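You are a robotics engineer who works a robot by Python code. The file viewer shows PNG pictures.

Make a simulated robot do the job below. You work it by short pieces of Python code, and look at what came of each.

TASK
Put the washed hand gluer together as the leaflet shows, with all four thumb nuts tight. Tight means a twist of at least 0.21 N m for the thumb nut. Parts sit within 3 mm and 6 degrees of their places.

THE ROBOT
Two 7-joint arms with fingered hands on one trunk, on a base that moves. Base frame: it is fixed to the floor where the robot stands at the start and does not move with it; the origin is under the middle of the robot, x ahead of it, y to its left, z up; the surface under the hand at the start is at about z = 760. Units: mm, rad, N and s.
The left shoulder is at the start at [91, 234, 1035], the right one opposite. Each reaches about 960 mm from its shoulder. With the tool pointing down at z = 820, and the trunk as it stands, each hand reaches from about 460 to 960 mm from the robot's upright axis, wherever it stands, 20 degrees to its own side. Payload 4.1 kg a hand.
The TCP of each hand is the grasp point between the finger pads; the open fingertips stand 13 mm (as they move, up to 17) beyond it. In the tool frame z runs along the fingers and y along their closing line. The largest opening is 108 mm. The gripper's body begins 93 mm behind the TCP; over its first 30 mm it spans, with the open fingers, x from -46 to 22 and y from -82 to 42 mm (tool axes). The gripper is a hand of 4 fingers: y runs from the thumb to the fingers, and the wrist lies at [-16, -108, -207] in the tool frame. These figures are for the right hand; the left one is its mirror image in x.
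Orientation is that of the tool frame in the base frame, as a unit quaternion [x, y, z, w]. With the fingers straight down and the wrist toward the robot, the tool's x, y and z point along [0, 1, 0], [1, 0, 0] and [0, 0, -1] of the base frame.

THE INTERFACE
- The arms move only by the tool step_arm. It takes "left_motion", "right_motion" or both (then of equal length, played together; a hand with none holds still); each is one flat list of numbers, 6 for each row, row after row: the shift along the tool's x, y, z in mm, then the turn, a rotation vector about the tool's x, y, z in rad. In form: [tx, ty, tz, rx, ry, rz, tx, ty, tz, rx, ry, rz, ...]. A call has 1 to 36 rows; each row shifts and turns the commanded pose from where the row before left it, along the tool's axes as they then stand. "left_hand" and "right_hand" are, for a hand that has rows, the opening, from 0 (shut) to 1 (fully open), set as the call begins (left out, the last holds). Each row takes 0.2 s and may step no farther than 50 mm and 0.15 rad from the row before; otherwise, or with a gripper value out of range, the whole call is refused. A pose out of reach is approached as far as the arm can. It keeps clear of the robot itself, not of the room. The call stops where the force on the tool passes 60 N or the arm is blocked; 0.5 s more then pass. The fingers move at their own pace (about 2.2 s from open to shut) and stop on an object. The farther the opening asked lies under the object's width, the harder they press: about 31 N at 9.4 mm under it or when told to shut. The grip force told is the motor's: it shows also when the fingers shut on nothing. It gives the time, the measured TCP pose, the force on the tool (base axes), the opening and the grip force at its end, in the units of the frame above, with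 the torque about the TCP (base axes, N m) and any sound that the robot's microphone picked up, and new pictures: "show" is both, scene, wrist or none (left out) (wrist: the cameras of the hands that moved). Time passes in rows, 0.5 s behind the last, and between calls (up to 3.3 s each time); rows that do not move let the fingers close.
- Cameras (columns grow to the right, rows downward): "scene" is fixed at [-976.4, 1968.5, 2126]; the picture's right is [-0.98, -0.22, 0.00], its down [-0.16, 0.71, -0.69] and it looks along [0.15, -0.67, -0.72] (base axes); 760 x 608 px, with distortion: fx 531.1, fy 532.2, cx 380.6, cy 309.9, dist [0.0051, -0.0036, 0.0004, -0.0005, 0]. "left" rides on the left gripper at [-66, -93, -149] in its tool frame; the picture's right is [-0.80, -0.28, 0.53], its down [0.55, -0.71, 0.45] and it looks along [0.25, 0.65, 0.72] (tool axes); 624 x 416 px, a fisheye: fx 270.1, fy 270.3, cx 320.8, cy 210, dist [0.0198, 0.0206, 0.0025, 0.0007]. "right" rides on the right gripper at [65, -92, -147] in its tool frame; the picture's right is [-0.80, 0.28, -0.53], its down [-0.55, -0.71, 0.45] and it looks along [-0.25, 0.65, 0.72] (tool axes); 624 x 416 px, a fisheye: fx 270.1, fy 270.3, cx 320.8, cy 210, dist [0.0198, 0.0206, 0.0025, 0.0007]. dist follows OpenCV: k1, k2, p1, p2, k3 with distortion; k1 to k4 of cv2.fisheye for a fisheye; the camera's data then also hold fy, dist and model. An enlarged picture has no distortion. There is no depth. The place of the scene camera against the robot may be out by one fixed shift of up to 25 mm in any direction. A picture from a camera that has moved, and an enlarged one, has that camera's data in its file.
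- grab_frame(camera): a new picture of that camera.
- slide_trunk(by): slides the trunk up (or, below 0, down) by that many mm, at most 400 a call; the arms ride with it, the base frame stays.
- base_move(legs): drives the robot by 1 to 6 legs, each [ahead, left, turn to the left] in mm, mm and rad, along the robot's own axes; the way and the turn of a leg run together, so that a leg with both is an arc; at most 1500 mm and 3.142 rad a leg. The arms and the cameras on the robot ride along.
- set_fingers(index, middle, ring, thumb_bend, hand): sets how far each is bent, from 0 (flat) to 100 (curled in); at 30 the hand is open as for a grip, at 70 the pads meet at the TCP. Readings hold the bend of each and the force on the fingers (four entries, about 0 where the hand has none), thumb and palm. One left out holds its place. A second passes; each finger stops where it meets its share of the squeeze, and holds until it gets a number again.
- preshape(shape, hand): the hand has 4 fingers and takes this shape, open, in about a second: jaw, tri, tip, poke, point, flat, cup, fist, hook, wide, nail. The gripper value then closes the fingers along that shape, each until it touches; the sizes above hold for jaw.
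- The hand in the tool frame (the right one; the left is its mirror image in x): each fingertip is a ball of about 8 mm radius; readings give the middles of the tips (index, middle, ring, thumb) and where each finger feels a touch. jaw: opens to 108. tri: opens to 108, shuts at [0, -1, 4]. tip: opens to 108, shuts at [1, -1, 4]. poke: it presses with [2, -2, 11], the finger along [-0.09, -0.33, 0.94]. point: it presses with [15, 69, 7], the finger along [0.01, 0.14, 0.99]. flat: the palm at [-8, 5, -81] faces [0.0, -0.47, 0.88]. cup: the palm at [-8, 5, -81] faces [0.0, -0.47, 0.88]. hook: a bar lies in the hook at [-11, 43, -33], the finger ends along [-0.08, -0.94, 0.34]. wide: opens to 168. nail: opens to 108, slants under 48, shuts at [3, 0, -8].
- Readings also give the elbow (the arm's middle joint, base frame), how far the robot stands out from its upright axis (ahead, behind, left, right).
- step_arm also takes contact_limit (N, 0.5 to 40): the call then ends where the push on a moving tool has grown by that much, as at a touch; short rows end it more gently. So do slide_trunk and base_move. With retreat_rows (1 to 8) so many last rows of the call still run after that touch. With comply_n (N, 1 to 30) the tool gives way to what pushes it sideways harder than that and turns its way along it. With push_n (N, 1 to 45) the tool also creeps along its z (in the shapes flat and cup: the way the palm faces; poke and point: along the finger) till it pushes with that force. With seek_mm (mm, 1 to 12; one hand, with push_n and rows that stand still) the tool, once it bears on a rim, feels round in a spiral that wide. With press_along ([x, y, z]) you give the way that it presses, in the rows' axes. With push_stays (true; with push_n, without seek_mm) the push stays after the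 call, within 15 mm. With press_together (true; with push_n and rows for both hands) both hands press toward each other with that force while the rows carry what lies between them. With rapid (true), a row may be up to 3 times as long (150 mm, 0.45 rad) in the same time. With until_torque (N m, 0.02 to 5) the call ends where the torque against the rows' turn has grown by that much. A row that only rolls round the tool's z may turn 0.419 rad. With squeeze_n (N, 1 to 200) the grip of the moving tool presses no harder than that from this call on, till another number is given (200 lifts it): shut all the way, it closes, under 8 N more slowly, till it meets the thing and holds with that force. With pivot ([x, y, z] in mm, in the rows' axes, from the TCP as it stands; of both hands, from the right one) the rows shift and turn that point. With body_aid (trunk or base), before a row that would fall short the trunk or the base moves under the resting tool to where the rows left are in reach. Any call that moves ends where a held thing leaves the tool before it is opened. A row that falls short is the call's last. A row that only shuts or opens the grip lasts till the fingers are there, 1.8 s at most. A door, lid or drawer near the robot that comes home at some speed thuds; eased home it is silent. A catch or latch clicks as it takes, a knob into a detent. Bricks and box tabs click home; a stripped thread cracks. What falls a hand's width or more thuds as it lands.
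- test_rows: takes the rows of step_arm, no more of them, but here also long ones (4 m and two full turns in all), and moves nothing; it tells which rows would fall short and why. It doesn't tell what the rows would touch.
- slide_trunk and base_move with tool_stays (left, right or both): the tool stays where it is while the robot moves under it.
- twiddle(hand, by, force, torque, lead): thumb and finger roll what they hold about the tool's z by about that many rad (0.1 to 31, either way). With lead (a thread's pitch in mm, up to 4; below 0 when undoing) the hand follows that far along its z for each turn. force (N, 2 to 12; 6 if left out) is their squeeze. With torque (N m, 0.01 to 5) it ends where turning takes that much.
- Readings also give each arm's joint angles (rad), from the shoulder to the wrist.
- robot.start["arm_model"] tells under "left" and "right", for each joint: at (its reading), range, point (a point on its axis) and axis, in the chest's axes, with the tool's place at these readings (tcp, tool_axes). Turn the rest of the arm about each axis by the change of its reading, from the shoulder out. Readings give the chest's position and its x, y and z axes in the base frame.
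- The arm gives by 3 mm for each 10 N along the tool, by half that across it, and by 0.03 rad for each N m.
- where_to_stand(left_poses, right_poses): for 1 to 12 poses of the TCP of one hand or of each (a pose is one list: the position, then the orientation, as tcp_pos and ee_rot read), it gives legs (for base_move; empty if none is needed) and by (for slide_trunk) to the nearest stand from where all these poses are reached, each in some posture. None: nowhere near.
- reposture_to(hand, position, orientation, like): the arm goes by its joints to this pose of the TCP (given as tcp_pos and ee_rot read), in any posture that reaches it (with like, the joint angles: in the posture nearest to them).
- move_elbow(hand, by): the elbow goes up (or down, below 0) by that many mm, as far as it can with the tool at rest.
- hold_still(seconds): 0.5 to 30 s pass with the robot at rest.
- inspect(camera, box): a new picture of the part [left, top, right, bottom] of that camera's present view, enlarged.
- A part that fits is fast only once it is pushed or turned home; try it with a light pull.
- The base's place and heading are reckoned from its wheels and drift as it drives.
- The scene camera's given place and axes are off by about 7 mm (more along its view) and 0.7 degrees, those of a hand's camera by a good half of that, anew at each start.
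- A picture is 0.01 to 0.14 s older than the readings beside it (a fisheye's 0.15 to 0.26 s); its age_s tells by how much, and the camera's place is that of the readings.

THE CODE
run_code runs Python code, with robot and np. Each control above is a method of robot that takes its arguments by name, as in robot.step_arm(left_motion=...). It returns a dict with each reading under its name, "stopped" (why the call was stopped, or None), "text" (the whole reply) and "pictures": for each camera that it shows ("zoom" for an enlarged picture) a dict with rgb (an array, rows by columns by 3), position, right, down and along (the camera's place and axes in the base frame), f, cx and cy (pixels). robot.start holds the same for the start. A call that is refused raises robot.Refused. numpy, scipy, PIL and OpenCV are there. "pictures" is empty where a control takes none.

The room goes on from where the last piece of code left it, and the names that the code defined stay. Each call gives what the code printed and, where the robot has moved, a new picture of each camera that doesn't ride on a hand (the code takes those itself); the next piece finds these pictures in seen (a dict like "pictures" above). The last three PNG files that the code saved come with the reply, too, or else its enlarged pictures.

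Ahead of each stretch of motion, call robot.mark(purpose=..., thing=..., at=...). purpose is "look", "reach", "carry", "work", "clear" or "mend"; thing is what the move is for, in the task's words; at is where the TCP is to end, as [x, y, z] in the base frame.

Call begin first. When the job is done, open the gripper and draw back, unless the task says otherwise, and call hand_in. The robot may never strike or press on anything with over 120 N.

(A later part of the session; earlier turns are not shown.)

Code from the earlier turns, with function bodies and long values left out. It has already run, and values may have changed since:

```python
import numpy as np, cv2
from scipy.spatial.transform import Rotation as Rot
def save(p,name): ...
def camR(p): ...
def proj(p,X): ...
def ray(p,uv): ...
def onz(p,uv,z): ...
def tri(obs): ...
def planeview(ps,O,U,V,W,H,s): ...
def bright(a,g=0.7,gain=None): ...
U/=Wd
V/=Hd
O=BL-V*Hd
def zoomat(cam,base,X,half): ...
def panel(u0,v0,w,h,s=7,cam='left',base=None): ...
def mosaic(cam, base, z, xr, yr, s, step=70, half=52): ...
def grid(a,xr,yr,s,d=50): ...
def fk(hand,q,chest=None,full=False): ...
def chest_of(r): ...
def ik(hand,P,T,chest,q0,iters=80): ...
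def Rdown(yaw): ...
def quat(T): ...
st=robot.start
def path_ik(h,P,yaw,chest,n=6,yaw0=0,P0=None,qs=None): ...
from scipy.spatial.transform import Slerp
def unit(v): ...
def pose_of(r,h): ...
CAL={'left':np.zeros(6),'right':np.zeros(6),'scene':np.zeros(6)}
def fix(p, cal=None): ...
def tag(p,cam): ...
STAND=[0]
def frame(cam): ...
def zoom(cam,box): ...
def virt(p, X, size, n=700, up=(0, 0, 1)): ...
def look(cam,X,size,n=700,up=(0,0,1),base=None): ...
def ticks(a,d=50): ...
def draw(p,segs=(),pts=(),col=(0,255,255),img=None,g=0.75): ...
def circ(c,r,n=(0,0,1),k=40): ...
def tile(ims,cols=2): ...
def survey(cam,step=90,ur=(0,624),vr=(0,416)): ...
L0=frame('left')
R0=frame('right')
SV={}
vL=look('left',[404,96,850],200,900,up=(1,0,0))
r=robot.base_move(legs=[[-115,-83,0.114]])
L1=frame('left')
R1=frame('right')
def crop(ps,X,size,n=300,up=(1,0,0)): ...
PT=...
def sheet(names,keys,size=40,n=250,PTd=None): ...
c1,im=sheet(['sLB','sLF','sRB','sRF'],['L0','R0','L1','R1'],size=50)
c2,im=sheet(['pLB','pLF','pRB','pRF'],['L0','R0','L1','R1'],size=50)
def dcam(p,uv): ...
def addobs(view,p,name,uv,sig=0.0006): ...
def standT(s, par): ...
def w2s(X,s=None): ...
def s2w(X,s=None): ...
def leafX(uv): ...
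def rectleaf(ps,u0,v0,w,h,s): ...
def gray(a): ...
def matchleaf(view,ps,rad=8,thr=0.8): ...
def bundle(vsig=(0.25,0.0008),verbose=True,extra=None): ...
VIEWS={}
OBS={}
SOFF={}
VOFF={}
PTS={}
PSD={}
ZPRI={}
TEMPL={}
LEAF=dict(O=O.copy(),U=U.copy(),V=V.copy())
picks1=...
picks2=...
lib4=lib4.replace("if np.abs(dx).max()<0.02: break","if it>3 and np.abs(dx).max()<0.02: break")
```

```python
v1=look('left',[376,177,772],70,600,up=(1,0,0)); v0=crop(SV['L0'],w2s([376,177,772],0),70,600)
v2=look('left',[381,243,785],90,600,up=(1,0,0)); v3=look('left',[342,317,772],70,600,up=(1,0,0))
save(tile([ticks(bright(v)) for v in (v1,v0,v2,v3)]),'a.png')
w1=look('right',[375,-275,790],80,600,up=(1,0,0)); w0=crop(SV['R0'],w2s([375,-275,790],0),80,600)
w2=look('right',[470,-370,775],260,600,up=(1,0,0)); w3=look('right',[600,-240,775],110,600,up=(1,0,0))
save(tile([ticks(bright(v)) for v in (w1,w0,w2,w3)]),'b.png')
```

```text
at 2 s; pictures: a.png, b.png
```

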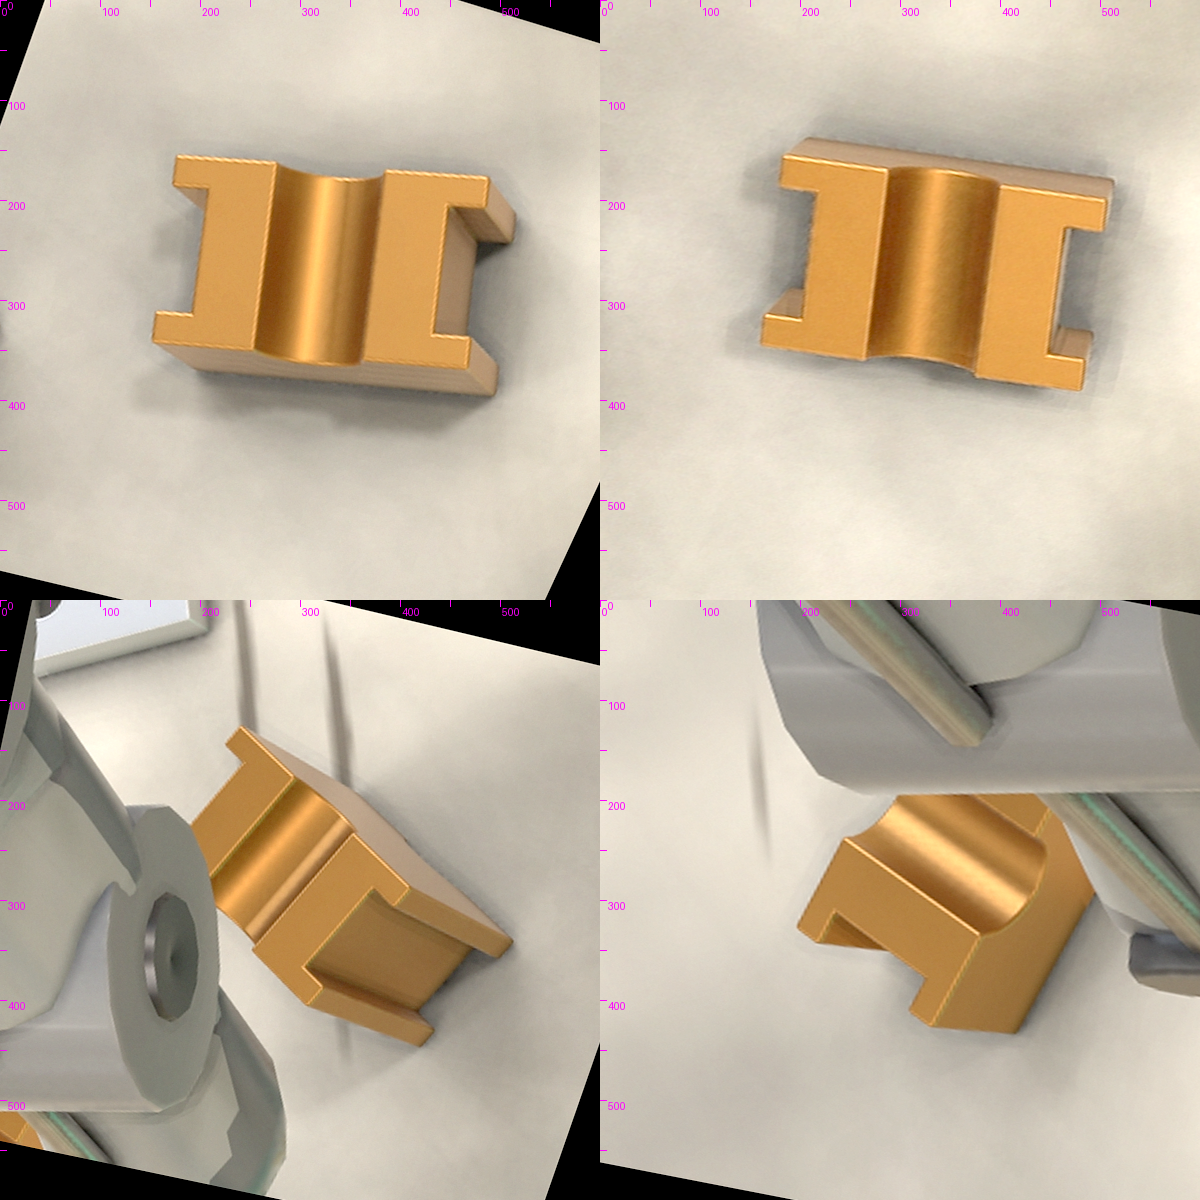

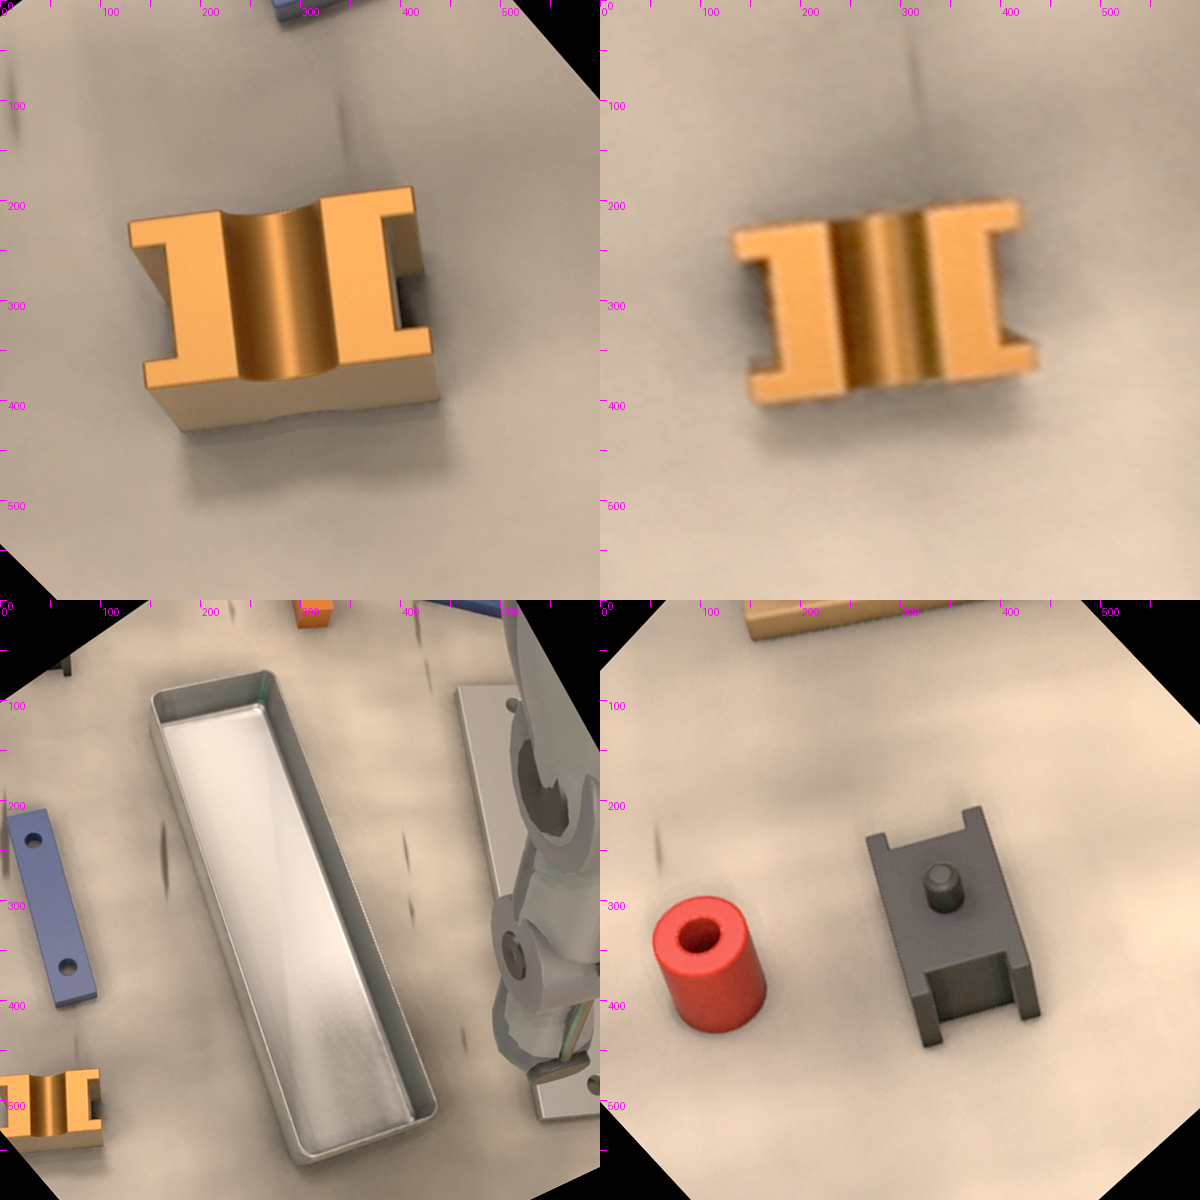

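```python
lib5=r'''
def fix(p,useview=True):
    c=CAL[p['cam']].copy()
    if useview:
        for v,w in VIEWS.items():
            if w['cam']==p['cam'] and v in VOFF and np.abs(w['pos0']-p['pos0']).max()<0.15 and np.abs(w['R0']-p['R0']).max()<4e-4: c=c+VOFF[v]; break
    R0_=np.array(p['R0']); q=dict(p)
    pos=np.array(p['pos0'])+R0_.T@c[:3]; R=R0_.T@Rot.from_rotvec(c[3:]).as_matrix()
    if 'Rv' in p: R=R@p['Rv']
    if p['cam']!='scene':
        Rr,t=standT(0,SOFF.get(p['stand'],np.zeros(3))); pos=Rr@pos+t; R=Rr@R
    q['position']=pos; q['right'],q['down'],q['along']=R[:,0],R[:,1],R[:,2]
    return q
def virt(p,X,size,n=700,up=(0,0,1)):
    p=fix(p); d=np.array(X,float)-p['position']; D=np.linalg.norm(d); z=d/D
    x=np.cross(z,np.array(up,float))
    if np.linalg.norm(x)<0.2: x=np.cross(z,[1,0,0])
    x=unit(x); y=np.cross(z,x); f=n*D/size
    uu,vv=np.meshgrid(np.arange(n),np.arange(n))
    dirs=((uu.reshape(-1,1)-n/2)/f)*x+((vv.reshape(-1,1)-n/2)/f)*y+z
    q=proj(p,p['position']+dirs*D).astype(np.float32)
    im=cv2.remap(np.asarray(p['rgb']).astype(np.uint8),q[:,0].reshape(n,n),q[:,1].reshape(n,n),cv2.INTER_CUBIC)
    Rv=camR(p)@np.stack([x,y,z],1)
    return dict(rgb=im,position=p['position'],right=x,down=y,along=z,f=f,cx=n/2,cy=n/2,cam=p['cam'],pos0=p['pos0'],R0=p['R0'],Rv=Rv,stand=p['stand'])
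def T3(*obs):
    X,e=tri([(fix(p),uv) for p,uv in obs]); return X,max(e)
def Z3(p,uv,z): return onz(fix(p),uv,z)
def pose_of(r,h):
    Rr,t=standT(0,SOFF.get(STAND[0],np.zeros(3)))
    return Rr@np.array(r[h+'_tcp_pos'],float)+t, Rr@Rot.from_quat(r[h+'_ee_rot']).as_matrix()
'''
open('lib5.py','w').write(lib5)
lib4=lib4.replace("st_=ps[0]['stand']; f=lambda X: w2s(X,st_)","f=lambda X: X").replace("PTS[nm]=s2w(X,p['stand'])","PTS[nm]=X")
open('lib4.py','w').write(lib4); exec(lib4); exec(lib5)
P=[]
for a,b in zip([(177,155),(489,177),(468,368),(153,343),(208,188),(449,204),(433,335),(193,315)],[(184,154),(506,199),(482,390),(161,345),(218,193),(466,227),(448,354),(203,319)]):
    X,e=T3((v1,a),(v0,b)); P.append(X); print(X,round(e,2))
P=np.array(P); zt=P[:,2].mean()
P=np.array([Z3(v1,a,zt) for a in [(177,155),(489,177),(468,368),(153,343),(208,188),(449,204),(433,335),(193,315)]])
n=np.linalg.norm
print('len',n(P[0]-P[1]),n(P[2]-P[3]),'w',n(P[0]-P[3]),n(P[1]-P[2]),'inner len',n(P[4]-P[5]),'inner w',n(P[4]-P[7]),n(P[5]-P[6]),'c',P[:4].mean(0),'ang',np.degrees(np.arctan2(*(P[0]-P[1]+P[3]-P[2])[1::-1])))
def height(p,uv,xy):
    p=fix(p); d=ray(p,uv); o=p['position']; t=((np.array(xy[:2])-o[:2])@d[:2])/(d[:2]@d[:2]); X=o+d*t; return X[2],n(X[:2]-xy[:2])
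print('bottom',height(v1,(496,395),P[2]),height(v1,(517,210),P[1]))
Q=[]
for a,b in zip([(129,222),(412,186),(432,353),(146,388)],[(131,232),(418,199),(438,370),(151,405)]):
    X,e=T3((w1,a),(w0,b)); Q.append(X); print(X,round(e,2))
print(height(w1,(182,432),Q[3]))
# left posts in the first sharp picture
pp=[Z3(vL,a,897) for a in [(416,242),(493,236),(504,389),(428,398),(452,559),(524,549),(537,696),(464,706)]]
print(np.array(pp))
```

```text
[393.24 190.04 778.1 ] 0.04
[388.58 153.23 777.97] 0.02
[366.56 155.79 778.15] 0.04
[371.03 192.85 777.84] 0.02
[388.9  186.06 778.82] 0.05
[385.44 157.69 778.94] 0.0
[370.59 159.78 777.85] 0.09
[374.14 188.01 777.85] 0.05
len 37.1770479971351 37.17479772864059 w 22.40123839143206 22.148375532215923 inner len 28.656162158674395 inner w 15.078092605289518 15.251596246198345 c [379.81 172.95 778.19] ang 82.96799851070992
bottom (np.float64(759.4674121826729), np.float64(0.01925611969717456)) (np.float64(760.1921245679762), np.float64(0.353042138990643))
[ 383.93 -252.92  801.39] 0.27
[ 388.18 -289.99  801.7 ] 0.22
[ 366.03 -292.49  802.7 ] 0.17
[ 361.7  -255.52  803.21] 0.32
(np.float64(758.8442610297398), np.float64(0.3836027436703559))
[[447.8  108.2  897.  ]
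 [449.05  94.44 897.  ]
 [421.96  92.29 897.  ]
 [420.43 106.06 897.  ]
 [391.39 101.68 897.  ]
 [392.87  88.4  897.  ]
 [365.44  85.75 897.  ]
 [364.2   99.4  897.  ]]
at 2 s; pictures: none, as the robot has not moved
```

```python
last=r
def tips(r,h):
    P,T=pose_of(r,h); return P+np.array(r[h+'_fingertips'])@T.T
ims=[]
for h in ('left','right'):
    tp=tips(last,h); b=frame(h)
    for X,sz in ((tp[:3].mean(0),80),(tp[3],80)):
        v=look(h,X,sz,600,up=(0,0,1),base=b)
        ims.append(ticks(draw(v,[circ(t,8,t-v['position']) for t in tp],tp)))
save(tile(ims),'a.png')
```

```text
at 2 s; pictures: a.png
```

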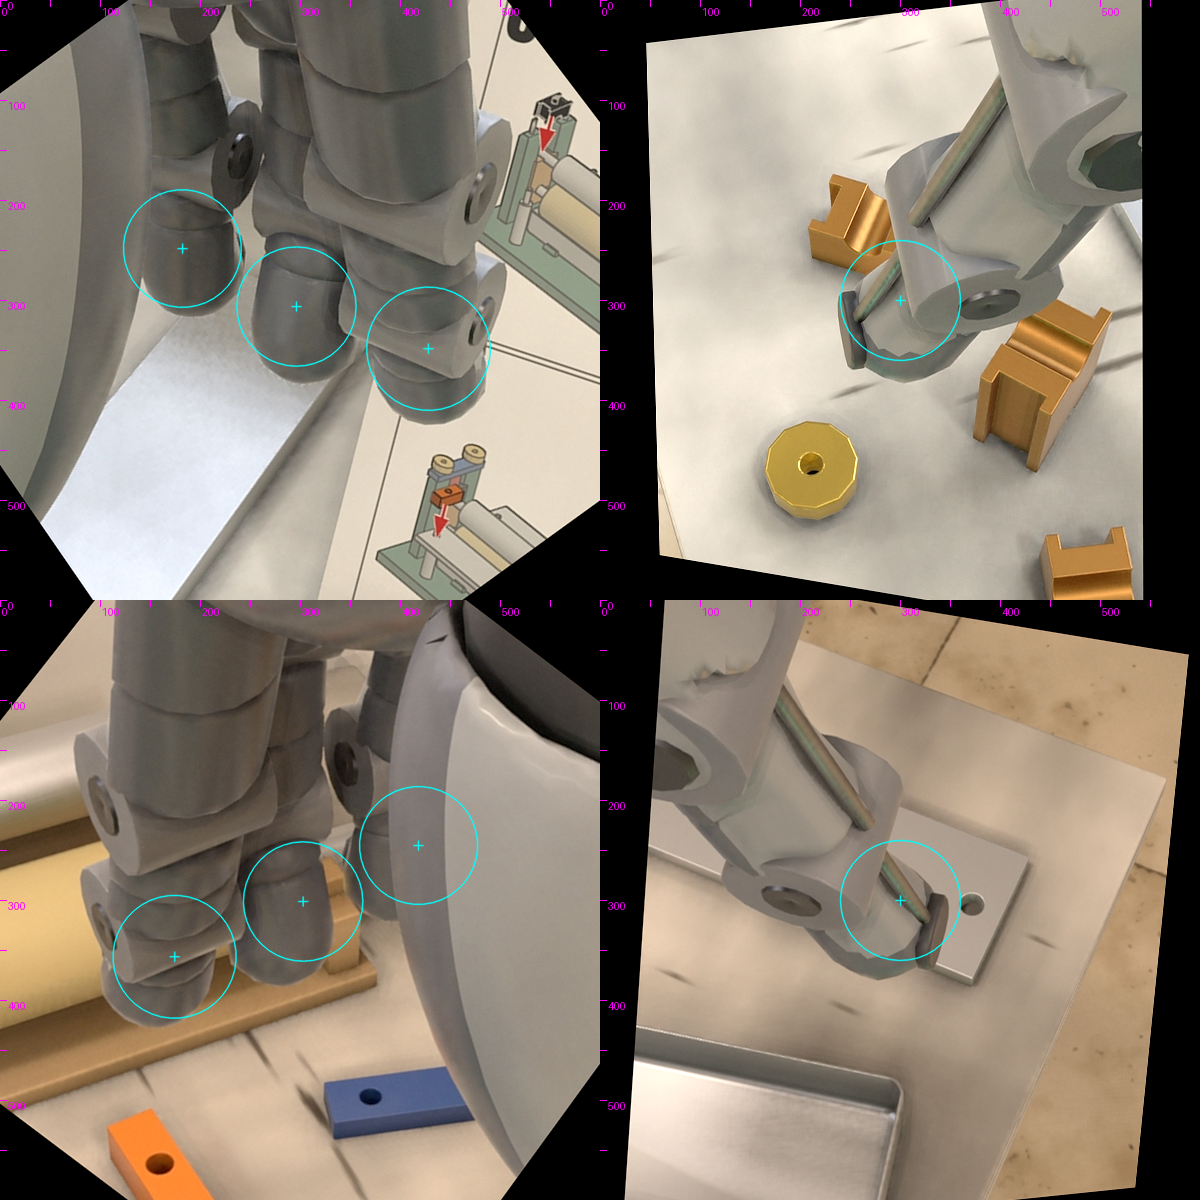

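```python
lib6=r'''
def densepath(wps,blend):
    # wps: list of (P,T); corners are rounded
    Ps=[np.array(w[0],float) for w in wps]; R0_=wps[0][1]
    n=len(Ps); rots=Rot.from_matrix([w[1] for w in wps]); sl=Slerp(np.arange(n),rots)
    L=[np.linalg.norm(Ps[i+1]-Ps[i]) for i in range(n-1)]
    bl=[0]+[ (blend[i-1] if np.ndim(blend) else blend) for i in range(1,n-1)]+[0]
    pos=lambda u: (lambda i: Ps[i]+(Ps[i+1]-Ps[i])*(u-i))(min(int(u),n-2))
    fa=[0]+[min(0.5,bl[i]/max(L[i-1],1e-6)) for i in range(1,n-1)]+[0]
    fb=[0]+[min(0.5,bl[i]/max(L[i],1e-6)) for i in range(1,n-1)]+[0]
    out=[];us=[]
    for i in range(n-1):
        for u in np.linspace(i+fb[i],i+1-fa[i+1],30): out.append(pos(u)); us.append(u)
        if i<n-2 and fa[i+1]>0:
            a,b,c=i+1-fa[i+1],i+1,i+1+fb[i+1]
            for t in np.linspace(0,1,30)[1:-1]:
                out.append((1-t)**2*pos(a)+2*t*(1-t)*pos(b)+t*t*pos(c)); us.append((1-t)**2*a+2*t*(1-t)*b+t*t*c)
    return np.array(out),sl(np.clip(us,0,n-1))
def plan(start,wps,v=40,w=0.13,blend=30,nrows=None,ramp=1.5):
    Pd,Rd=densepath([start]+list(wps),blend)
    ds=np.maximum(np.linalg.norm(np.diff(Pd,axis=0),axis=1)/v,(Rd[:-1].inv()*Rd[1:]).magnitude()/w)+1e-9
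    S=np.r_[0,np.cumsum(ds)]
    N=max(1,int(np.ceil(S[-1])))
    while True:
        k=np.arange(N)+0.5; sp=np.minimum(1,np.minimum(k,N-k)/ramp)
        if sp.sum()>=S[-1] and (nrows is None or N>=nrows): break
        N+=1
    ss=np.cumsum(sp)/sp.sum()*S[-1]; ss[-1]=S[-1]
    Pn=np.stack([np.interp(ss,S,Pd[:,i]) for i in range(3)],1); Rn=Slerp(S,Rd)(ss).as_matrix()
    return torows(start,list(zip(Pn,Rn)))
def torows(start,poses):
    P,T=start; rows=[]
    for Pn,Tn in poses:
        rows.append(np.r_[T.T@(Pn-P),Rot.from_matrix(T.T@Tn).as_rotvec()]); P,T=Pn,Tn
    return np.array(rows)
def flat(rows): return [round(float(x),5) for x in np.ravel(rows)]
def yaw_of(T): return np.degrees(np.arctan2(T[1,1],T[0,1]))
def show(r,h):
    P,T=pose_of(r,h)
    print('t %.1f %s P'%(r['t'],h),np.round(P,1),'yaw %.2f'%yaw_of(T),'z-axis',np.round(T[:,2],3).tolist(),'w',r[h+'_width'],'grip',r[h+'_finger_force'],'F',r[h+'_wrist_force'],'M',r[h+'_moment'],'| stopped:',r['stopped'])
    for ln in r['text'].split('\n'):
        if not (ln.startswith('left_') or ln.startswith('right_') or ln.split(':')[0] in ('t','trunk travel left (down, up)','robot x, y, heading','stands out','chest position','chest axes')): print('   >',ln)
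def fing(r,h): print('   tips',r[h+'_fingertips'],'ff',r[h+'_finger forces'],'bend',r[h+'_bend'],'q',r[h+'_joint angles'])
def upd(r):
    global last
    last=r; LOG.append({k:v for k,v in r.items() if k!='pictures'}); return r
def cur(h): return pose_of(last,h)
def go(h,wps,v=40,w=0.13,blend=30,hand=None,pad=0,quiet=False,ramp=1.5,**kw):
    rows=plan(cur(h),wps,v,w,blend,ramp=ramp)
    if pad: rows=np.vstack([rows,np.zeros((pad,6))])
    for i in range(0,len(rows),36):
        a={h+'_motion':flat(rows[i:i+36])}
        if hand is not None and i==0: a[h+'_hand']=float(hand)
        r=upd(robot.step_arm(**a,**kw))
        if r['stopped']: break
    if not quiet:
        show(r,h); P,T=cur(h); print('   rows',len(rows),'err',np.round(P-wps[-1][0],2),np.round(Rot.from_matrix(T@wps[-1][1].T).as_rotvec()*1e3,1))
    return r
def test(h,wps,v=40,w=0.13,blend=30):
    rows=plan(cur(h),wps,v,w,blend)
    if len(rows)>36: rows=plan(cur(h),wps,v*2.5,w*2.5,blend)
    print(robot.test_rows(**{h+'_motion':flat(rows)})['text'])
def grip(h,val,n=1,**kw):
    r=upd(robot.step_arm(**{h+'_motion':[0]*(6*n),h+'_hand':float(val)},**kw)); show(r,h); fing(r,h); return r
def mark(purpose,thing,at): robot.mark(purpose=purpose,thing=thing,at=[round(float(x),1) for x in w2s(at)])
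'''
open('lib6.py','w').write(lib6); exec(lib6); LOG=[]
B1=np.array([379.8,173.0,778.2])
mark('reach','lower bearing block',[379.8,173,780])
r=upd(robot.preshape(shape='tri',hand='left')); show(r,'left'); fing(r,'left')
r=go('left',[(np.array([379.8,173,830]),Rdown(-7))],hand=0.42); fing(r,'left')
print(r['text'])
L2=frame('left'); save(bright(L2),'a.png')
```

```text
t 2.9 left P [385.3 173.  973.5] yaw 6.49 z-axis [-0.003, -0.0, -1.0] w 105.5 grip 0.0 F [0.0, -0.1, -0.2] M [-0.01, 0.02, 0.03] | stopped: None
   tips [[-10.0, 61.1, 4.3], [10.3, 61.7, 4.3], [27.3, -7.8, -57.4], [7.1, -61.1, 2.4]] ff [0.1, 0.0, 0.0, 0.1, 0.0, 0.0] bend [30.0, 30.0, 93.0, 31.0] q [1.368, 1.283, -0.766, 2.112, -1.794, 1.623, -2.039]
t 5.2 left P [380.  174.2 831.8] yaw -7.22 z-axis [0.002, 0.001, -1.0] w 44.3 grip 0.1 F [0.5, 0.2, 0.4] M [-0.03, -0.05, -0.02] | stopped: None
   > left joints allow a turn about the tool's z of: [0.524, -5.585]
   rows 5 err [0.2 1.2 1.8] [ 1.3 -1.5 -3.8]
   tips [[-8.9, 29.9, 4.1], [9.5, 29.4, 5.2], [26.5, -8.0, -59.3], [2.3, -31.1, 3.2]] ff [0.0, 0.0, 0.0, 0.0, 0.0, 0.1] bend [53.0, 53.0, 95.0, 54.0] q [1.059, 1.307, -0.845, 2.215, -2.0, 1.283, -2.199]
t: 5.2
left_tcp_pos: [380.0, 174.2, 831.8]
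left_ee_rot: [0.75, 0.661, 0.001, 0.0]
left_wrist_force: [0.5, 0.2, 0.4]
left_moment: [-0.03, -0.05, -0.02]
left_width: 44.3
left_finger_force: 0.1
left_shape: tri
left_bend: [53.0, 53.0, 95.0, 54.0]
left_finger forces: [0.0, 0.0, 0.0, 0.0, 0.0, 0.1]
left_fingertips: [[-8.9, 29.9, 4.1], [9.5, 29.4, 5.2], [26.5, -8.0, -59.3], [2.3, -31.1, 3.2]]
left_joint angles: [1.059, 1.307, -0.845, 2.215, -2.0, 1.283, -2.199]
left_elbow: [119.3, 497.0, 1035.5]
right_tcp_pos: [405.8, -356.3, 1039.6]
right_ee_rot: [0.666, 0.746, -0.001, 0.0]
right_wrist_force: [0.3, -0.6, 0.0]
right_moment: [0.01, -0.03, 0.0]
right_width: 107.3
right_finger_force: 0.1
right_shape: jaw
right_bend: [30.0, 30.0, 30.0, 30.0]
right_finger forces: [0.0, 0.0, 0.1, 0.0, 0.1, 0.1]
right_fingertips: [[9.0, 61.0, 4.3], [-10.3, 62.5, 3.4], [-27.6, 62.3, -0.2], [-6.7, -60.9, 1.8]]
right_joint angles: [1.019, 1.499, -0.239, 2.039, -1.625, 1.714, -2.374]
right_elbow: [185.2, -653.3, 1086.6]
left joints allow a turn about the tool's z of: [0.524, -5.585]
trunk travel left (down, up): [-525.0, 415.0]
robot x, y, heading: [-109.8, -92.4, 0.118]
stands out: [588.0, 289.0, 630.0, 667.0]
chest position: [-106.8, -91.3, 1017.8]
chest axes: [[0.9936, 0.1131, -0.0033], [-0.1131, 0.9936, 0.0003], [0.0033, 0.0001, 1.0]]
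at 5 s; pictures: scene, a.png
```

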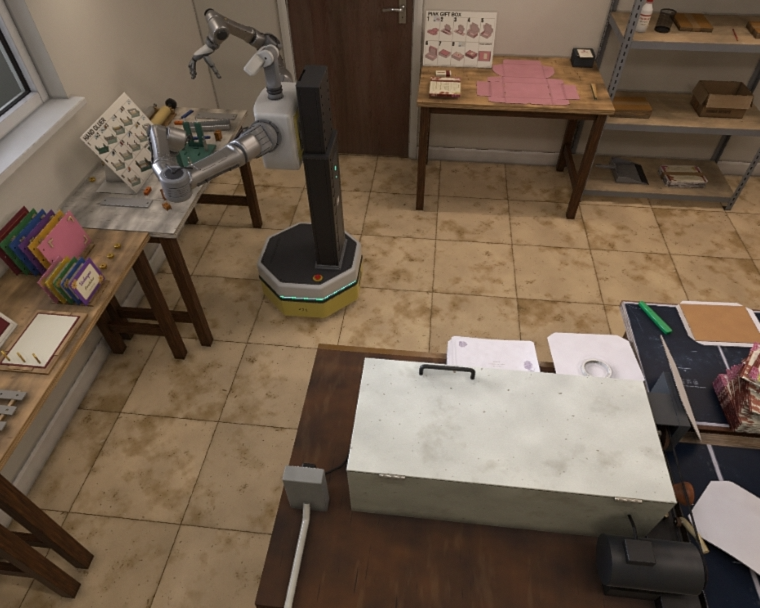

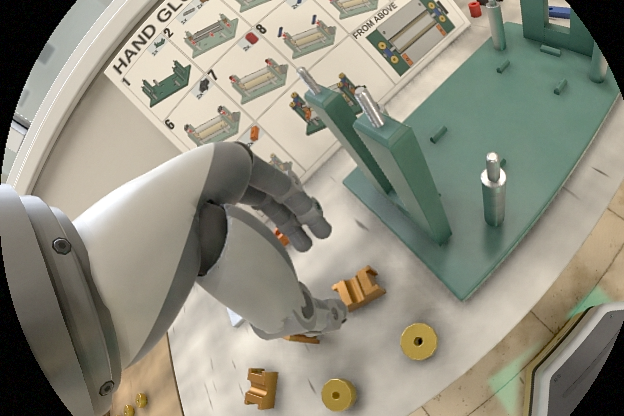

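```python
def relcam(p,r,h):
    P=np.array(r[h+'_tcp_pos']); T=Rot.from_quat(r[h+'_ee_rot']).as_matrix()
    return T.T@(p['pos0']-P), T.T@p['R0'].T
r1=r  # current
for p,rr,h in ((L0,st,'left'),(L2,r,'left'),(R0,st,'right')):
    a,b=relcam(p,rr,h); print(h,a,Rot.from_matrix(b).as_rotvec().round(4).tolist())
print(L2['pos0'],frame('left')['pos0'])
SV['L2']=survey('left',ur=(150,600),vr=(0,400))
print(matchleaf('L2',SV['L2'],rad=5))
for i,(a,b) in enumerate(zip([(177,155),(489,177),(468,368),(153,343)],[(184,154),(506,199),(482,390),(161,345)])):
    addobs('L1',v1,'b1_%d'%i,a); addobs('L0',v0,'b1_%d'%i,b); PTS['b1_%d'%i]=P[i]
c1,im=sheet(['sLB','sLF','pLF','pRB'],['L2'],size=30,n=300,PTd=PTS)
c2,im2=sheet(['b1_0','b1_1','b1_2','b1_3'],['L2'],size=20,n=300,PTd=PTS)
save(np.vstack([im,im2]),'a.png')
v=look('left',[406,97,840],150,900); save(ticks(bright(v)),'b.png')
```

```text
left [ -66.2   -91.82 -148.24] [-0.5998, -0.8427, -2.4672]
left [ -66.72  -91.42 -149.02] [-0.597, -0.8329, -2.4693]
right [  67.8  -92.  -147.1] [-0.598, 0.8396, 2.4662]
[280.7 119.3 980.6] [280.7 119.3 980.6]
29
at 5 s; pictures: a.png, b.png
```

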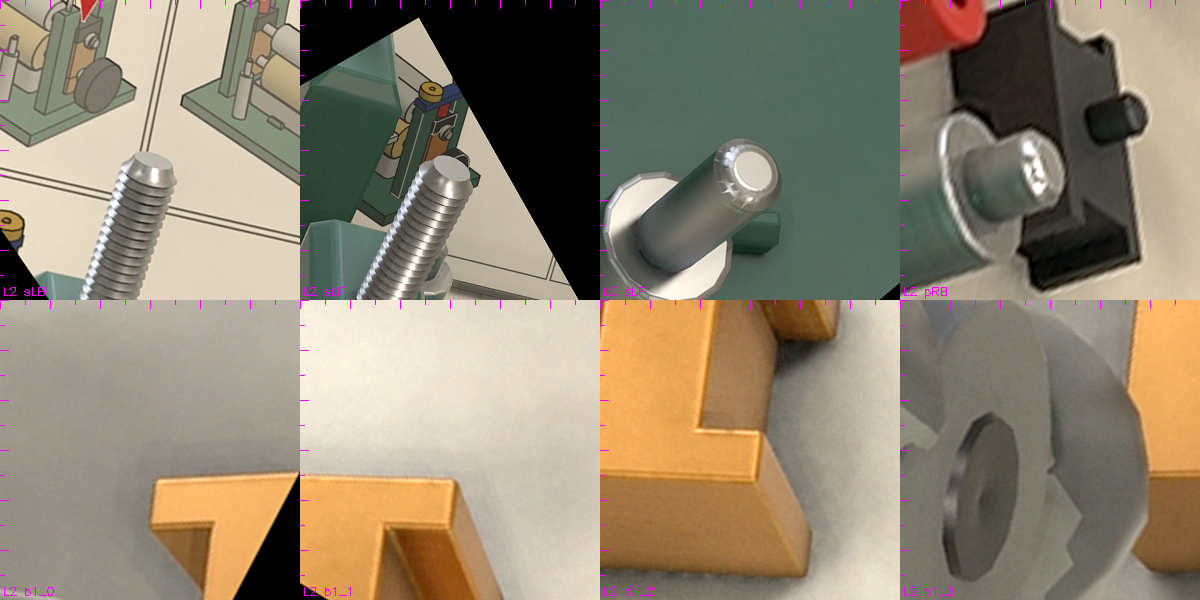

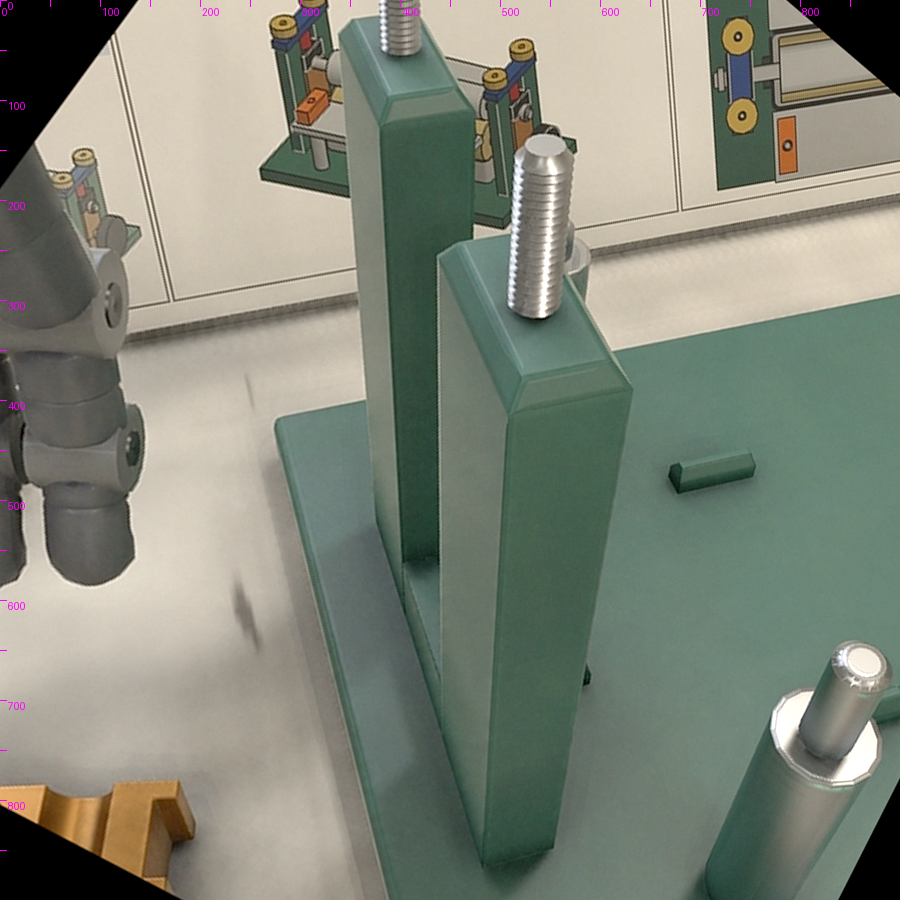

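```python
for cs,pk in ((c1,{'sLB':(151,160),'sLF':(150,167),'pLF':(154,171),'pRB':(143,166)}),(c2,{'b1_0':(155,179),'b1_1':(158,178),'b1_2':(158,183)})):
    for nm,uv in pk.items(): addobs('L2',cs[('L2',nm)],nm,uv,0.0008)
bundle(vsig=(0.5,0.0015))
for p,rr,h in ((L1,LOG[0],'left'),(R1,LOG[0],'right'),(R1,LOG[1],'right')):
    a,b=relcam(p,rr,h); print(h,a,Rot.from_matrix(b).as_rotvec().round(4).tolist())
```

```text
cal L [ 1.72  1.43  6.26 -3.1   0.11 -2.15] sd [1.91 1.89 2.14 2.81 2.92 2.98]
cal R [ 0.61 -0.94 -7.41  8.31 -2.03  3.87] sd [2.24 2.16 2.08 2.93 3.01 2.91]
stand 0 [-1.39 -1.12  0.75]
  L0 63 med 0.03 max 0.30 [ 0.21  0.37  0.42 -1.38  0.75  0.88]
  L1 66 med 0.04 max 0.30 [ 0.07 -0.24 -0.52  0.54 -0.91 -1.22]
  R0 66 med 0.03 max 0.83 [-0.04  0.19  0.29 -0.71 -0.79 -0.06]
  R1 68 med 0.05 max 0.52 [ 0.06 -0.22 -0.5   1.45  0.61  0.41]
  L2 36 med 0.02 max 0.27 [-0.22 -0.09  0.28  0.56  0.17  0.14]
  sLB [433.73 102.46 915.48] [1.98 1.92 2.39] res [0.  0.  0.2 0. ]
  sLF [374.55  95.73 915.68] [1.93 1.89 2.37] res [0.2 0.1 0. ]
  sRB [ 463.8  -164.67  915.08] [2.06 2.08 2.4 ] res [0.1 0.3 0.2]
  sRF [ 404.79 -171.3   916.77] [2.03 2.12 2.76] res [0. 0.]
  pLB [466.78  67.38 837.65] [2.05 2.   2.59] res [0.1 0.8 0.1 0.5]
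  pLF [350.01  53.97 849.46] [1.95 1.91 2.48] res [0.2 0.2 0.4 0.1]
  pRB [ 488.43 -122.78  836.24] [2.1  2.12 2.52] res [0.3 0.3 0.2 0.4 0.3]
  pRF [ 371.76 -135.24  848.86] [2.   2.04 2.49] res [0.1 0.  0.1]
  b1_0 [390.38 192.98 776.54] [2.11 2.1  2.78] res [0.1 0.1 0.1]
  b1_1 [385.77 155.9  776.46] [2.08 2.06 2.75] res [0.1 0.1 0.1]
  b1_2 [363.6  158.55 776.24] [2.07 2.05 2.75] res [0.1 0.  0. ]
  b1_3 [368.06 195.78 776.19] [2.11 2.11 2.86] res [0. 0.]
left [ -65.84  -92.14 -147.95] [-0.5999, -0.8395, -2.4657]
right [  64.13  -90.63 -146.25] [-0.595, 0.8397, 2.4681]
right [  63.93  -90.65 -146.25] [-0.595, 0.8397, 2.4681]
at 5 s; pictures: none, as the robot has not moved
```

```python
B1=np.mean([PTS['b1_%d'%i] for i in range(4)],0); d=PTS['b1_0']-PTS['b1_1']+PTS['b1_3']-PTS['b1_2']; a1=np.degrees(np.arctan2(d[1],d[0])); print(B1,a1)
r=upd(robot.set_fingers(ring=48,hand='left')); show(r,'left'); fing(r,'left')
r=go('left',[(np.array([B1[0],B1[1],778]),Rdown(a1-90))],v=25); fing(r,'left')
L3=frame('left'); print(relcam(L3,r,'left')[0])
def blockwire(C,ang,H,top=True):
    a=np.radians(ang); ex=np.array([np.cos(a),np.sin(a),0]); ey=np.array([-np.sin(a),np.cos(a),0])
    o=[(18.6,11.1),(18.6,7.6),(14.3,7.6),(14.3,-7.6),(18.6,-7.6),(18.6,-11.1),(-18.6,-11.1),(-18.6,-7.6),(-14.3,-7.6),(-14.3,7.6),(-18.6,7.6),(-18.6,11.1),(18.6,11.1)]
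    t=np.array([np.array(C)+x*ex+y*ey for x,y in o]); b=t-[0,0,H]
    return [t,b]+[np.array([t[i],b[i]]) for i in (0,5,6,11)]
v=look('left',B1-[0,0,8],90,800); tp=tips(r,'left')
save(ticks(draw(v,blockwire(B1,a1,18.5)+[circ(t,8,t-v['position']) for t in tp])),'a.png')
```

```text
[376.95 175.8  776.36] 83.03921049421609
t 6.5 left P [380.  174.1 831.8] yaw -7.22 z-axis [0.002, 0.001, -1.0] w 47.9 grip 0.2 F [-0.1, 0.3, 0.0] M [0.04, 0.0, 0.06] | stopped: None
   tips [[-8.9, 29.9, 4.1], [9.5, 29.4, 5.2], [29.3, 7.4, -28.0], [2.3, -31.1, 3.2]] ff [0.1, 0.0, 0.0, 0.0, 0.0, 0.1] bend [53.0, 53.0, 78.0, 54.0] q [1.059, 1.307, -0.845, 2.215, -2.0, 1.283, -2.199]
t 7.8 left P [375.2 174.1 777.9] yaw -6.81 z-axis [-0.004, 0.002, -1.0] w 47.6 grip 0.1 F [0.3, 0.6, 0.4] M [0.01, -0.02, 0.04] | stopped: None
   > left joints allow a turn about the tool's z of: [0.524, -5.585]
   rows 4 err [-1.75 -1.7  -0.1 ] [1.7 4.1 2.6]
   tips [[-8.9, 29.9, 4.1], [9.5, 29.4, 5.2], [27.7, 28.1, -7.4], [2.3, -31.1, 3.2]] ff [0.1, 0.1, 0.0, 0.0, 0.0, 0.1] bend [53.0, 53.0, 60.0, 54.0] q [0.965, 1.279, -0.894, 2.232, -2.136, 1.232, -2.155]
[ -64.98  -92.57 -149.48]
at 8 s; pictures: scene, a.png
```

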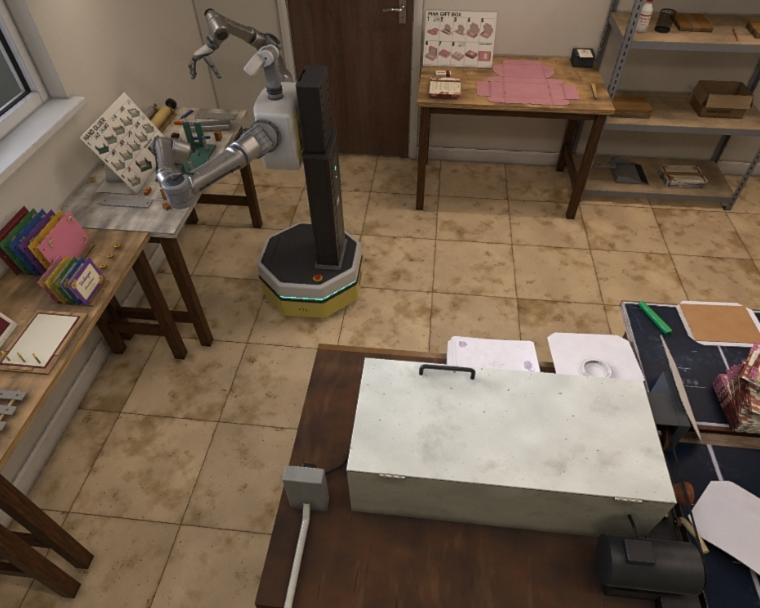

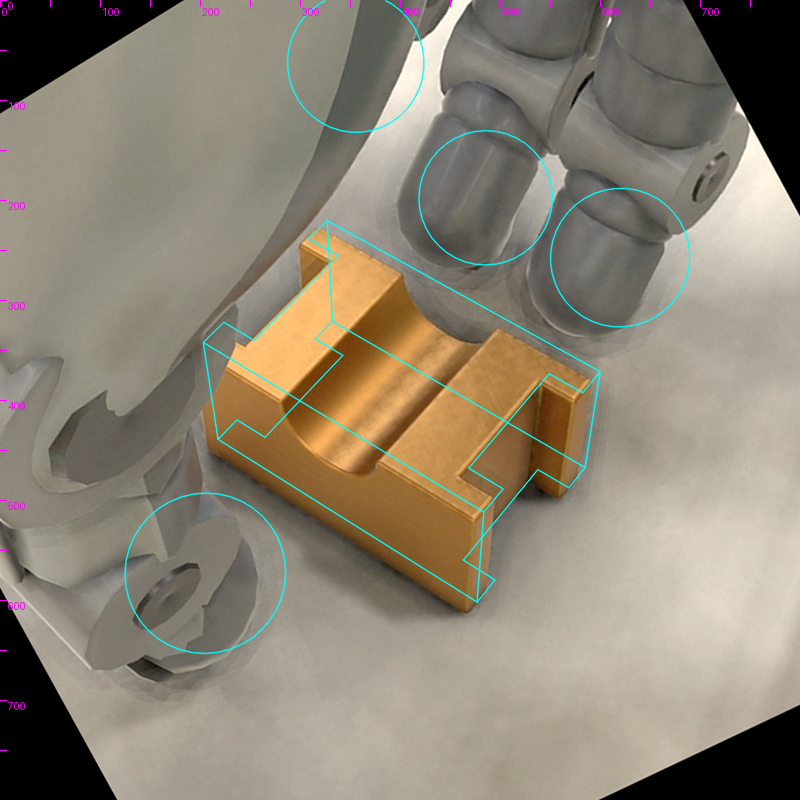

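```python
SV['L3']=survey('left',ur=(130,580),vr=(0,180))
print(matchleaf('L3',SV['L3'],rad=5))
for nm,uv in {'b1_1':(592,379),'b1_2':(474,521),'b1_0':(318,228)}.items(): addobs('L3',v,nm,uv,0.001)
SV['L3']+= [zoom('left',[int(x) for x in np.r_[np.maximum(proj(L3,PTS[nm])[0]-35,0),proj(L3,PTS[nm])[0]+35]]) for nm in ['pLF']]
c1,im=sheet(['sLB','sLF','pLF'],['L3'],size=30,n=300,PTd=PTS); save(im,'a.png')
bundle(vsig=(0.5,0.0015))
def campose(view):
    w=VIEWS[view]; c=CAL[w['cam']]+VOFF[view]
    return w['pos0']+w['R0'].T@c[:3], w['R0'].T@Rot.from_rotvec(c[3:]).as_matrix()
for k in ('L1','L2','L3'):
    p,R=campose(k); Tc=Rot.from_rotvec([-0.599,-0.838,-2.467]).as_matrix()@Rot.from_rotvec(CAL['left'][3:]).as_matrix(); T=R@Tc.T
    off=np.array([-66,-92,-148.7])+Rot.from_rotvec([-0.599,-0.838,-2.467]).as_matrix()@CAL['left'][:3]
    print(k,p-T@off,yaw_of(T),T[:,2]*1000)
```

```text
15
cal L [ 1.01  1.88  6.42 -4.31  0.53 -1.86] sd [1.87 1.83 2.13 2.65 2.81 2.81]
cal R [ 0.53 -0.97 -7.45  7.54 -3.2   3.96] sd [2.16 2.12 2.06 2.85 2.85 2.77]
stand 0 [-1.33 -1.03  0.68]
  L0 63 med 0.04 max 0.29 [ 0.24  0.42  0.43 -1.45  0.56  1.27]
  L1 66 med 0.04 max 0.30 [ 0.03 -0.21 -0.66  0.48 -1.24 -0.72]
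  R0 66 med 0.03 max 0.84 [-0.05  0.19  0.35 -0.77 -0.81 -0.13]
  R1 68 med 0.05 max 0.52 [ 0.07 -0.21 -0.55  1.45  0.52  0.49]
  L2 36 med 0.03 max 0.27 [-0.06  0.35  0.01  0.38  0.18  0.45]
  L3 18 med 0.03 max 1.05 [-0.19 -0.5   0.4   0.2   0.55 -1.16]
  sLB [433.49 103.45 915.12] [1.92 1.84 2.31] res [0.  0.  0.2 0. ]
  sLF [374.21  96.69 915.4 ] [1.89 1.81 2.29] res [0.2 0.1 0. ]
  sRB [ 463.63 -164.16  914.51] [2.   2.01 2.31] res [0.1 0.3 0.2]
  sRF [ 404.51 -170.8   916.3 ] [1.99 2.05 2.69] res [0. 0.]
  pLB [466.5   68.36 837.06] [1.98 1.92 2.44] res [0.1 0.8 0.1 0.5]
  pLF [349.53  54.9  849.06] [1.9  1.84 2.35] res [0.3 0.2 0.4 0.1]
  pRB [ 488.19 -122.14  835.52] [2.02 2.05 2.38] res [0.3 0.3 0.2 0.4 0.3]
  pRF [ 371.33 -134.63  848.31] [1.96 1.96 2.36] res [0.1 0.  0.1]
  b1_0 [389.91 194.31 775.59] [2.05 1.94 2.55] res [0.  0.1 0.2 0.2]
  b1_1 [385.26 157.09 775.83] [2.01 1.92 2.52] res [0.1 0.1 0.1 0. ]
  b1_2 [363.04 159.75 775.78] [2.   1.91 2.53] res [0.1 0.  0.1 0.1]
  b1_3 [367.52 197.04 775.66] [2.04 1.95 2.66] res [0. 0.]
L1 [385.23 173.   973.6 ] 6.4947976326284484 [   -0.36     1.03 -1000.  ]
L2 [379.67 173.66 831.57] -7.207330629383733 [   -2.64     1.07 -1000.  ]
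L3 [375.14 175.34 778.63] -6.645521486409402 [  -4.99    1.52 -999.99]
at 8 s; pictures: a.png
```

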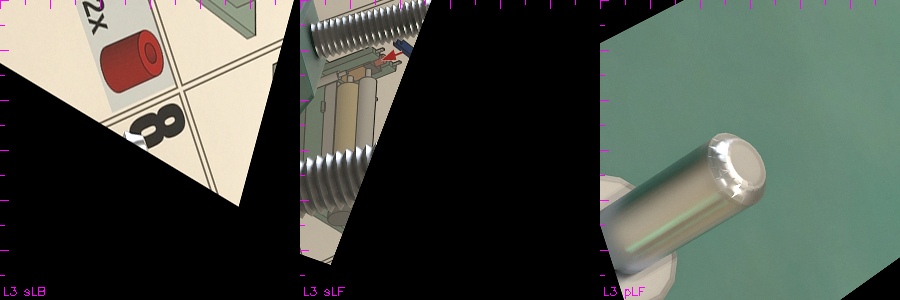

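```python
r=upd(robot.set_fingers(index=70,middle=70,thumb_bend=70,hand='left')); show(r,'left'); fing(r,'left')
v=look('left',B1-[0,0,8],70,800); 
B1=np.mean([PTS['b1_%d'%i] for i in range(4)],0)
save(ticks(draw(v,blockwire(B1,a1,18.5))),'a.png')
```

```text
t 9.0 left P [376.8 174.8 780.4] yaw -6.65 z-axis [-0.001, 0.001, -1.0] w 20.4 grip 15.2 F [-0.6, 0.0, 4.6] M [-0.06, -0.06, 0.03] | stopped: None
   tips [[-11.4, 20.2, 8.1], [10.7, 19.3, 7.6], [27.8, 37.1, 0.5], [-0.8, -13.7, 5.1]] ff [7.5, 7.4, 0.0, 0.0, 15.2, 0.0] bend [57.0, 59.0, 48.0, 70.0] q [0.965, 1.281, -0.89, 2.232, -2.135, 1.23, -2.155]
at 9 s; pictures: scene, a.png
```

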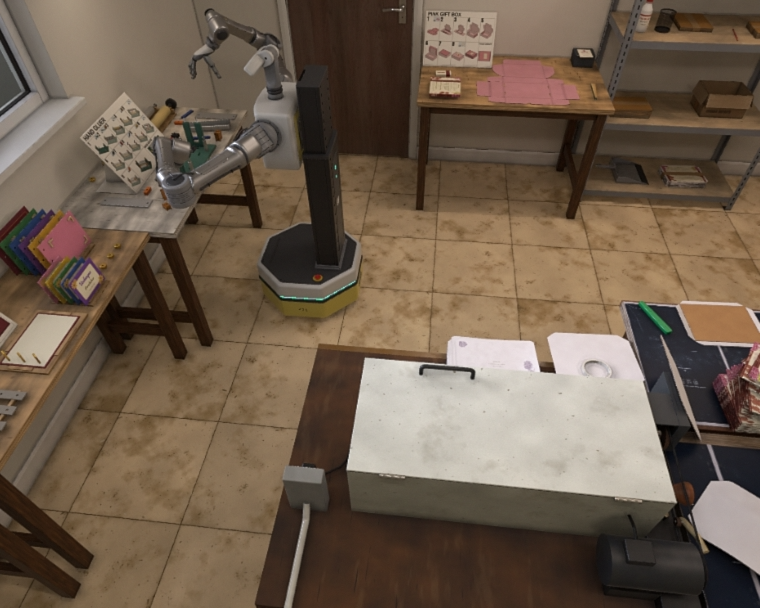

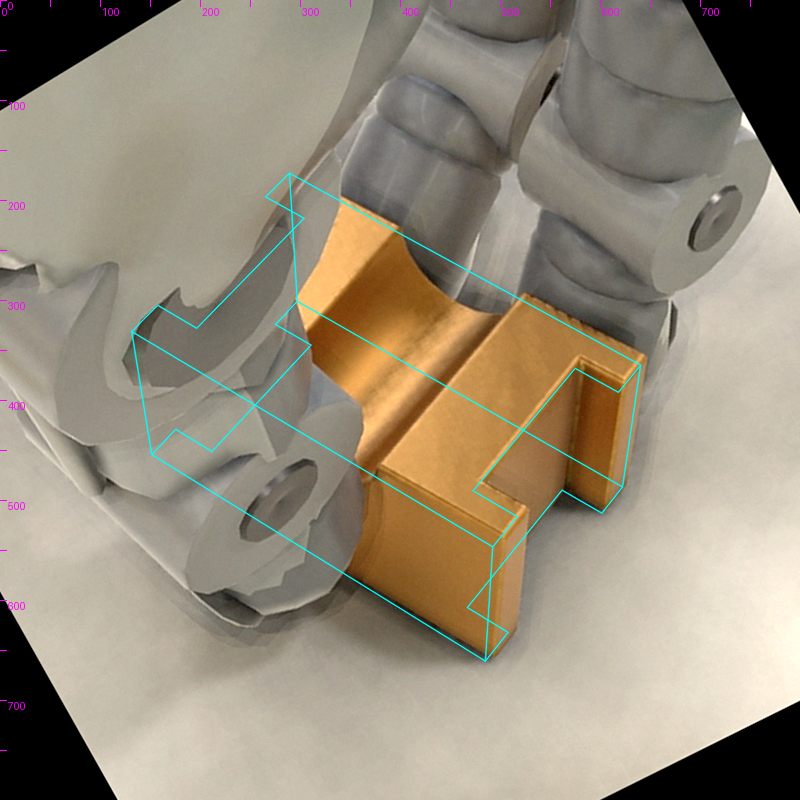

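```python
def gframe():
    c=np.mean([PTS[k] for k in ('sLB','sLF','sRB','sRF')],0); d=PTS['sLB']+PTS['sLF']-PTS['sRB']-PTS['sRF']
    return c,np.degrees(np.arctan2(d[1],d[0]))-90
GC,GA=gframe(); print(GC,GA)
SL=(PTS['sLB']+PTS['sLF'])/2
P0,T0=cur('left')
tgt=np.array([SL[0],SL[1]-2.5,930])
mark('carry','lower bearing block',[SL[0],SL[1],840])
wps=[(P0+[0,0,60],Rdown(-2)),(np.array([385,160,950]),Rdown(60)),(np.array([tgt[0],tgt[1]+10,955]),Rdown(GA+88)),(tgt,Rdown(GA+90))]
test('left',wps)
r=go('left',wps,blend=25); fing(r,'left')
L4=frame('left'); print(relcam(L4,r,'left')[0]); save(bright(L4),'a.png')
v=look('left',[SL[0],SL[1],905],110,900); save(ticks(bright(v)),'b.png')
w=look('right',[SL[0],SL[1],930],250,900); save(ticks(bright(w)),'c.png')
```

```text
[418.96 -33.7  915.33] 6.443915685139814
every row is in reach
left fingertips at the last pose, as now bent (base frame): [[412.0, 120.0, 918.0], [391.0, 116.0, 918.0], [371.0, 132.0, 926.0], [405.0, 85.0, 921.0]]
t 12.9 left P [403.2  96.6 928.1] yaw 95.96 z-axis [0.0, -0.002, -1.0] w 20.2 grip 14.1 F [-0.5, -0.8, -0.9] M [0.01, 0.01, 0.04] | stopped: None
   > left joints allow a turn about the tool's z of: [2.443, -3.84]
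   rows 17 err [-0.65 -0.97 -1.9 ] [-2.  -0.1 -8.5]
   tips [[-11.4, 20.2, 8.1], [9.4, 19.3, 9.3], [27.8, 37.1, 0.5], [0.1, -12.8, 5.0]] ff [7.0, 7.2, 0.0, 0.1, 13.6, 0.1] bend [56.0, 58.0, 48.0, 70.0] q [1.969, 0.777, -1.686, 1.679, -1.356, 1.918, -0.417]
[ -65.54  -93.71 -148.52]
at 13 s; pictures: scene, a.png, b.png, c.png
```

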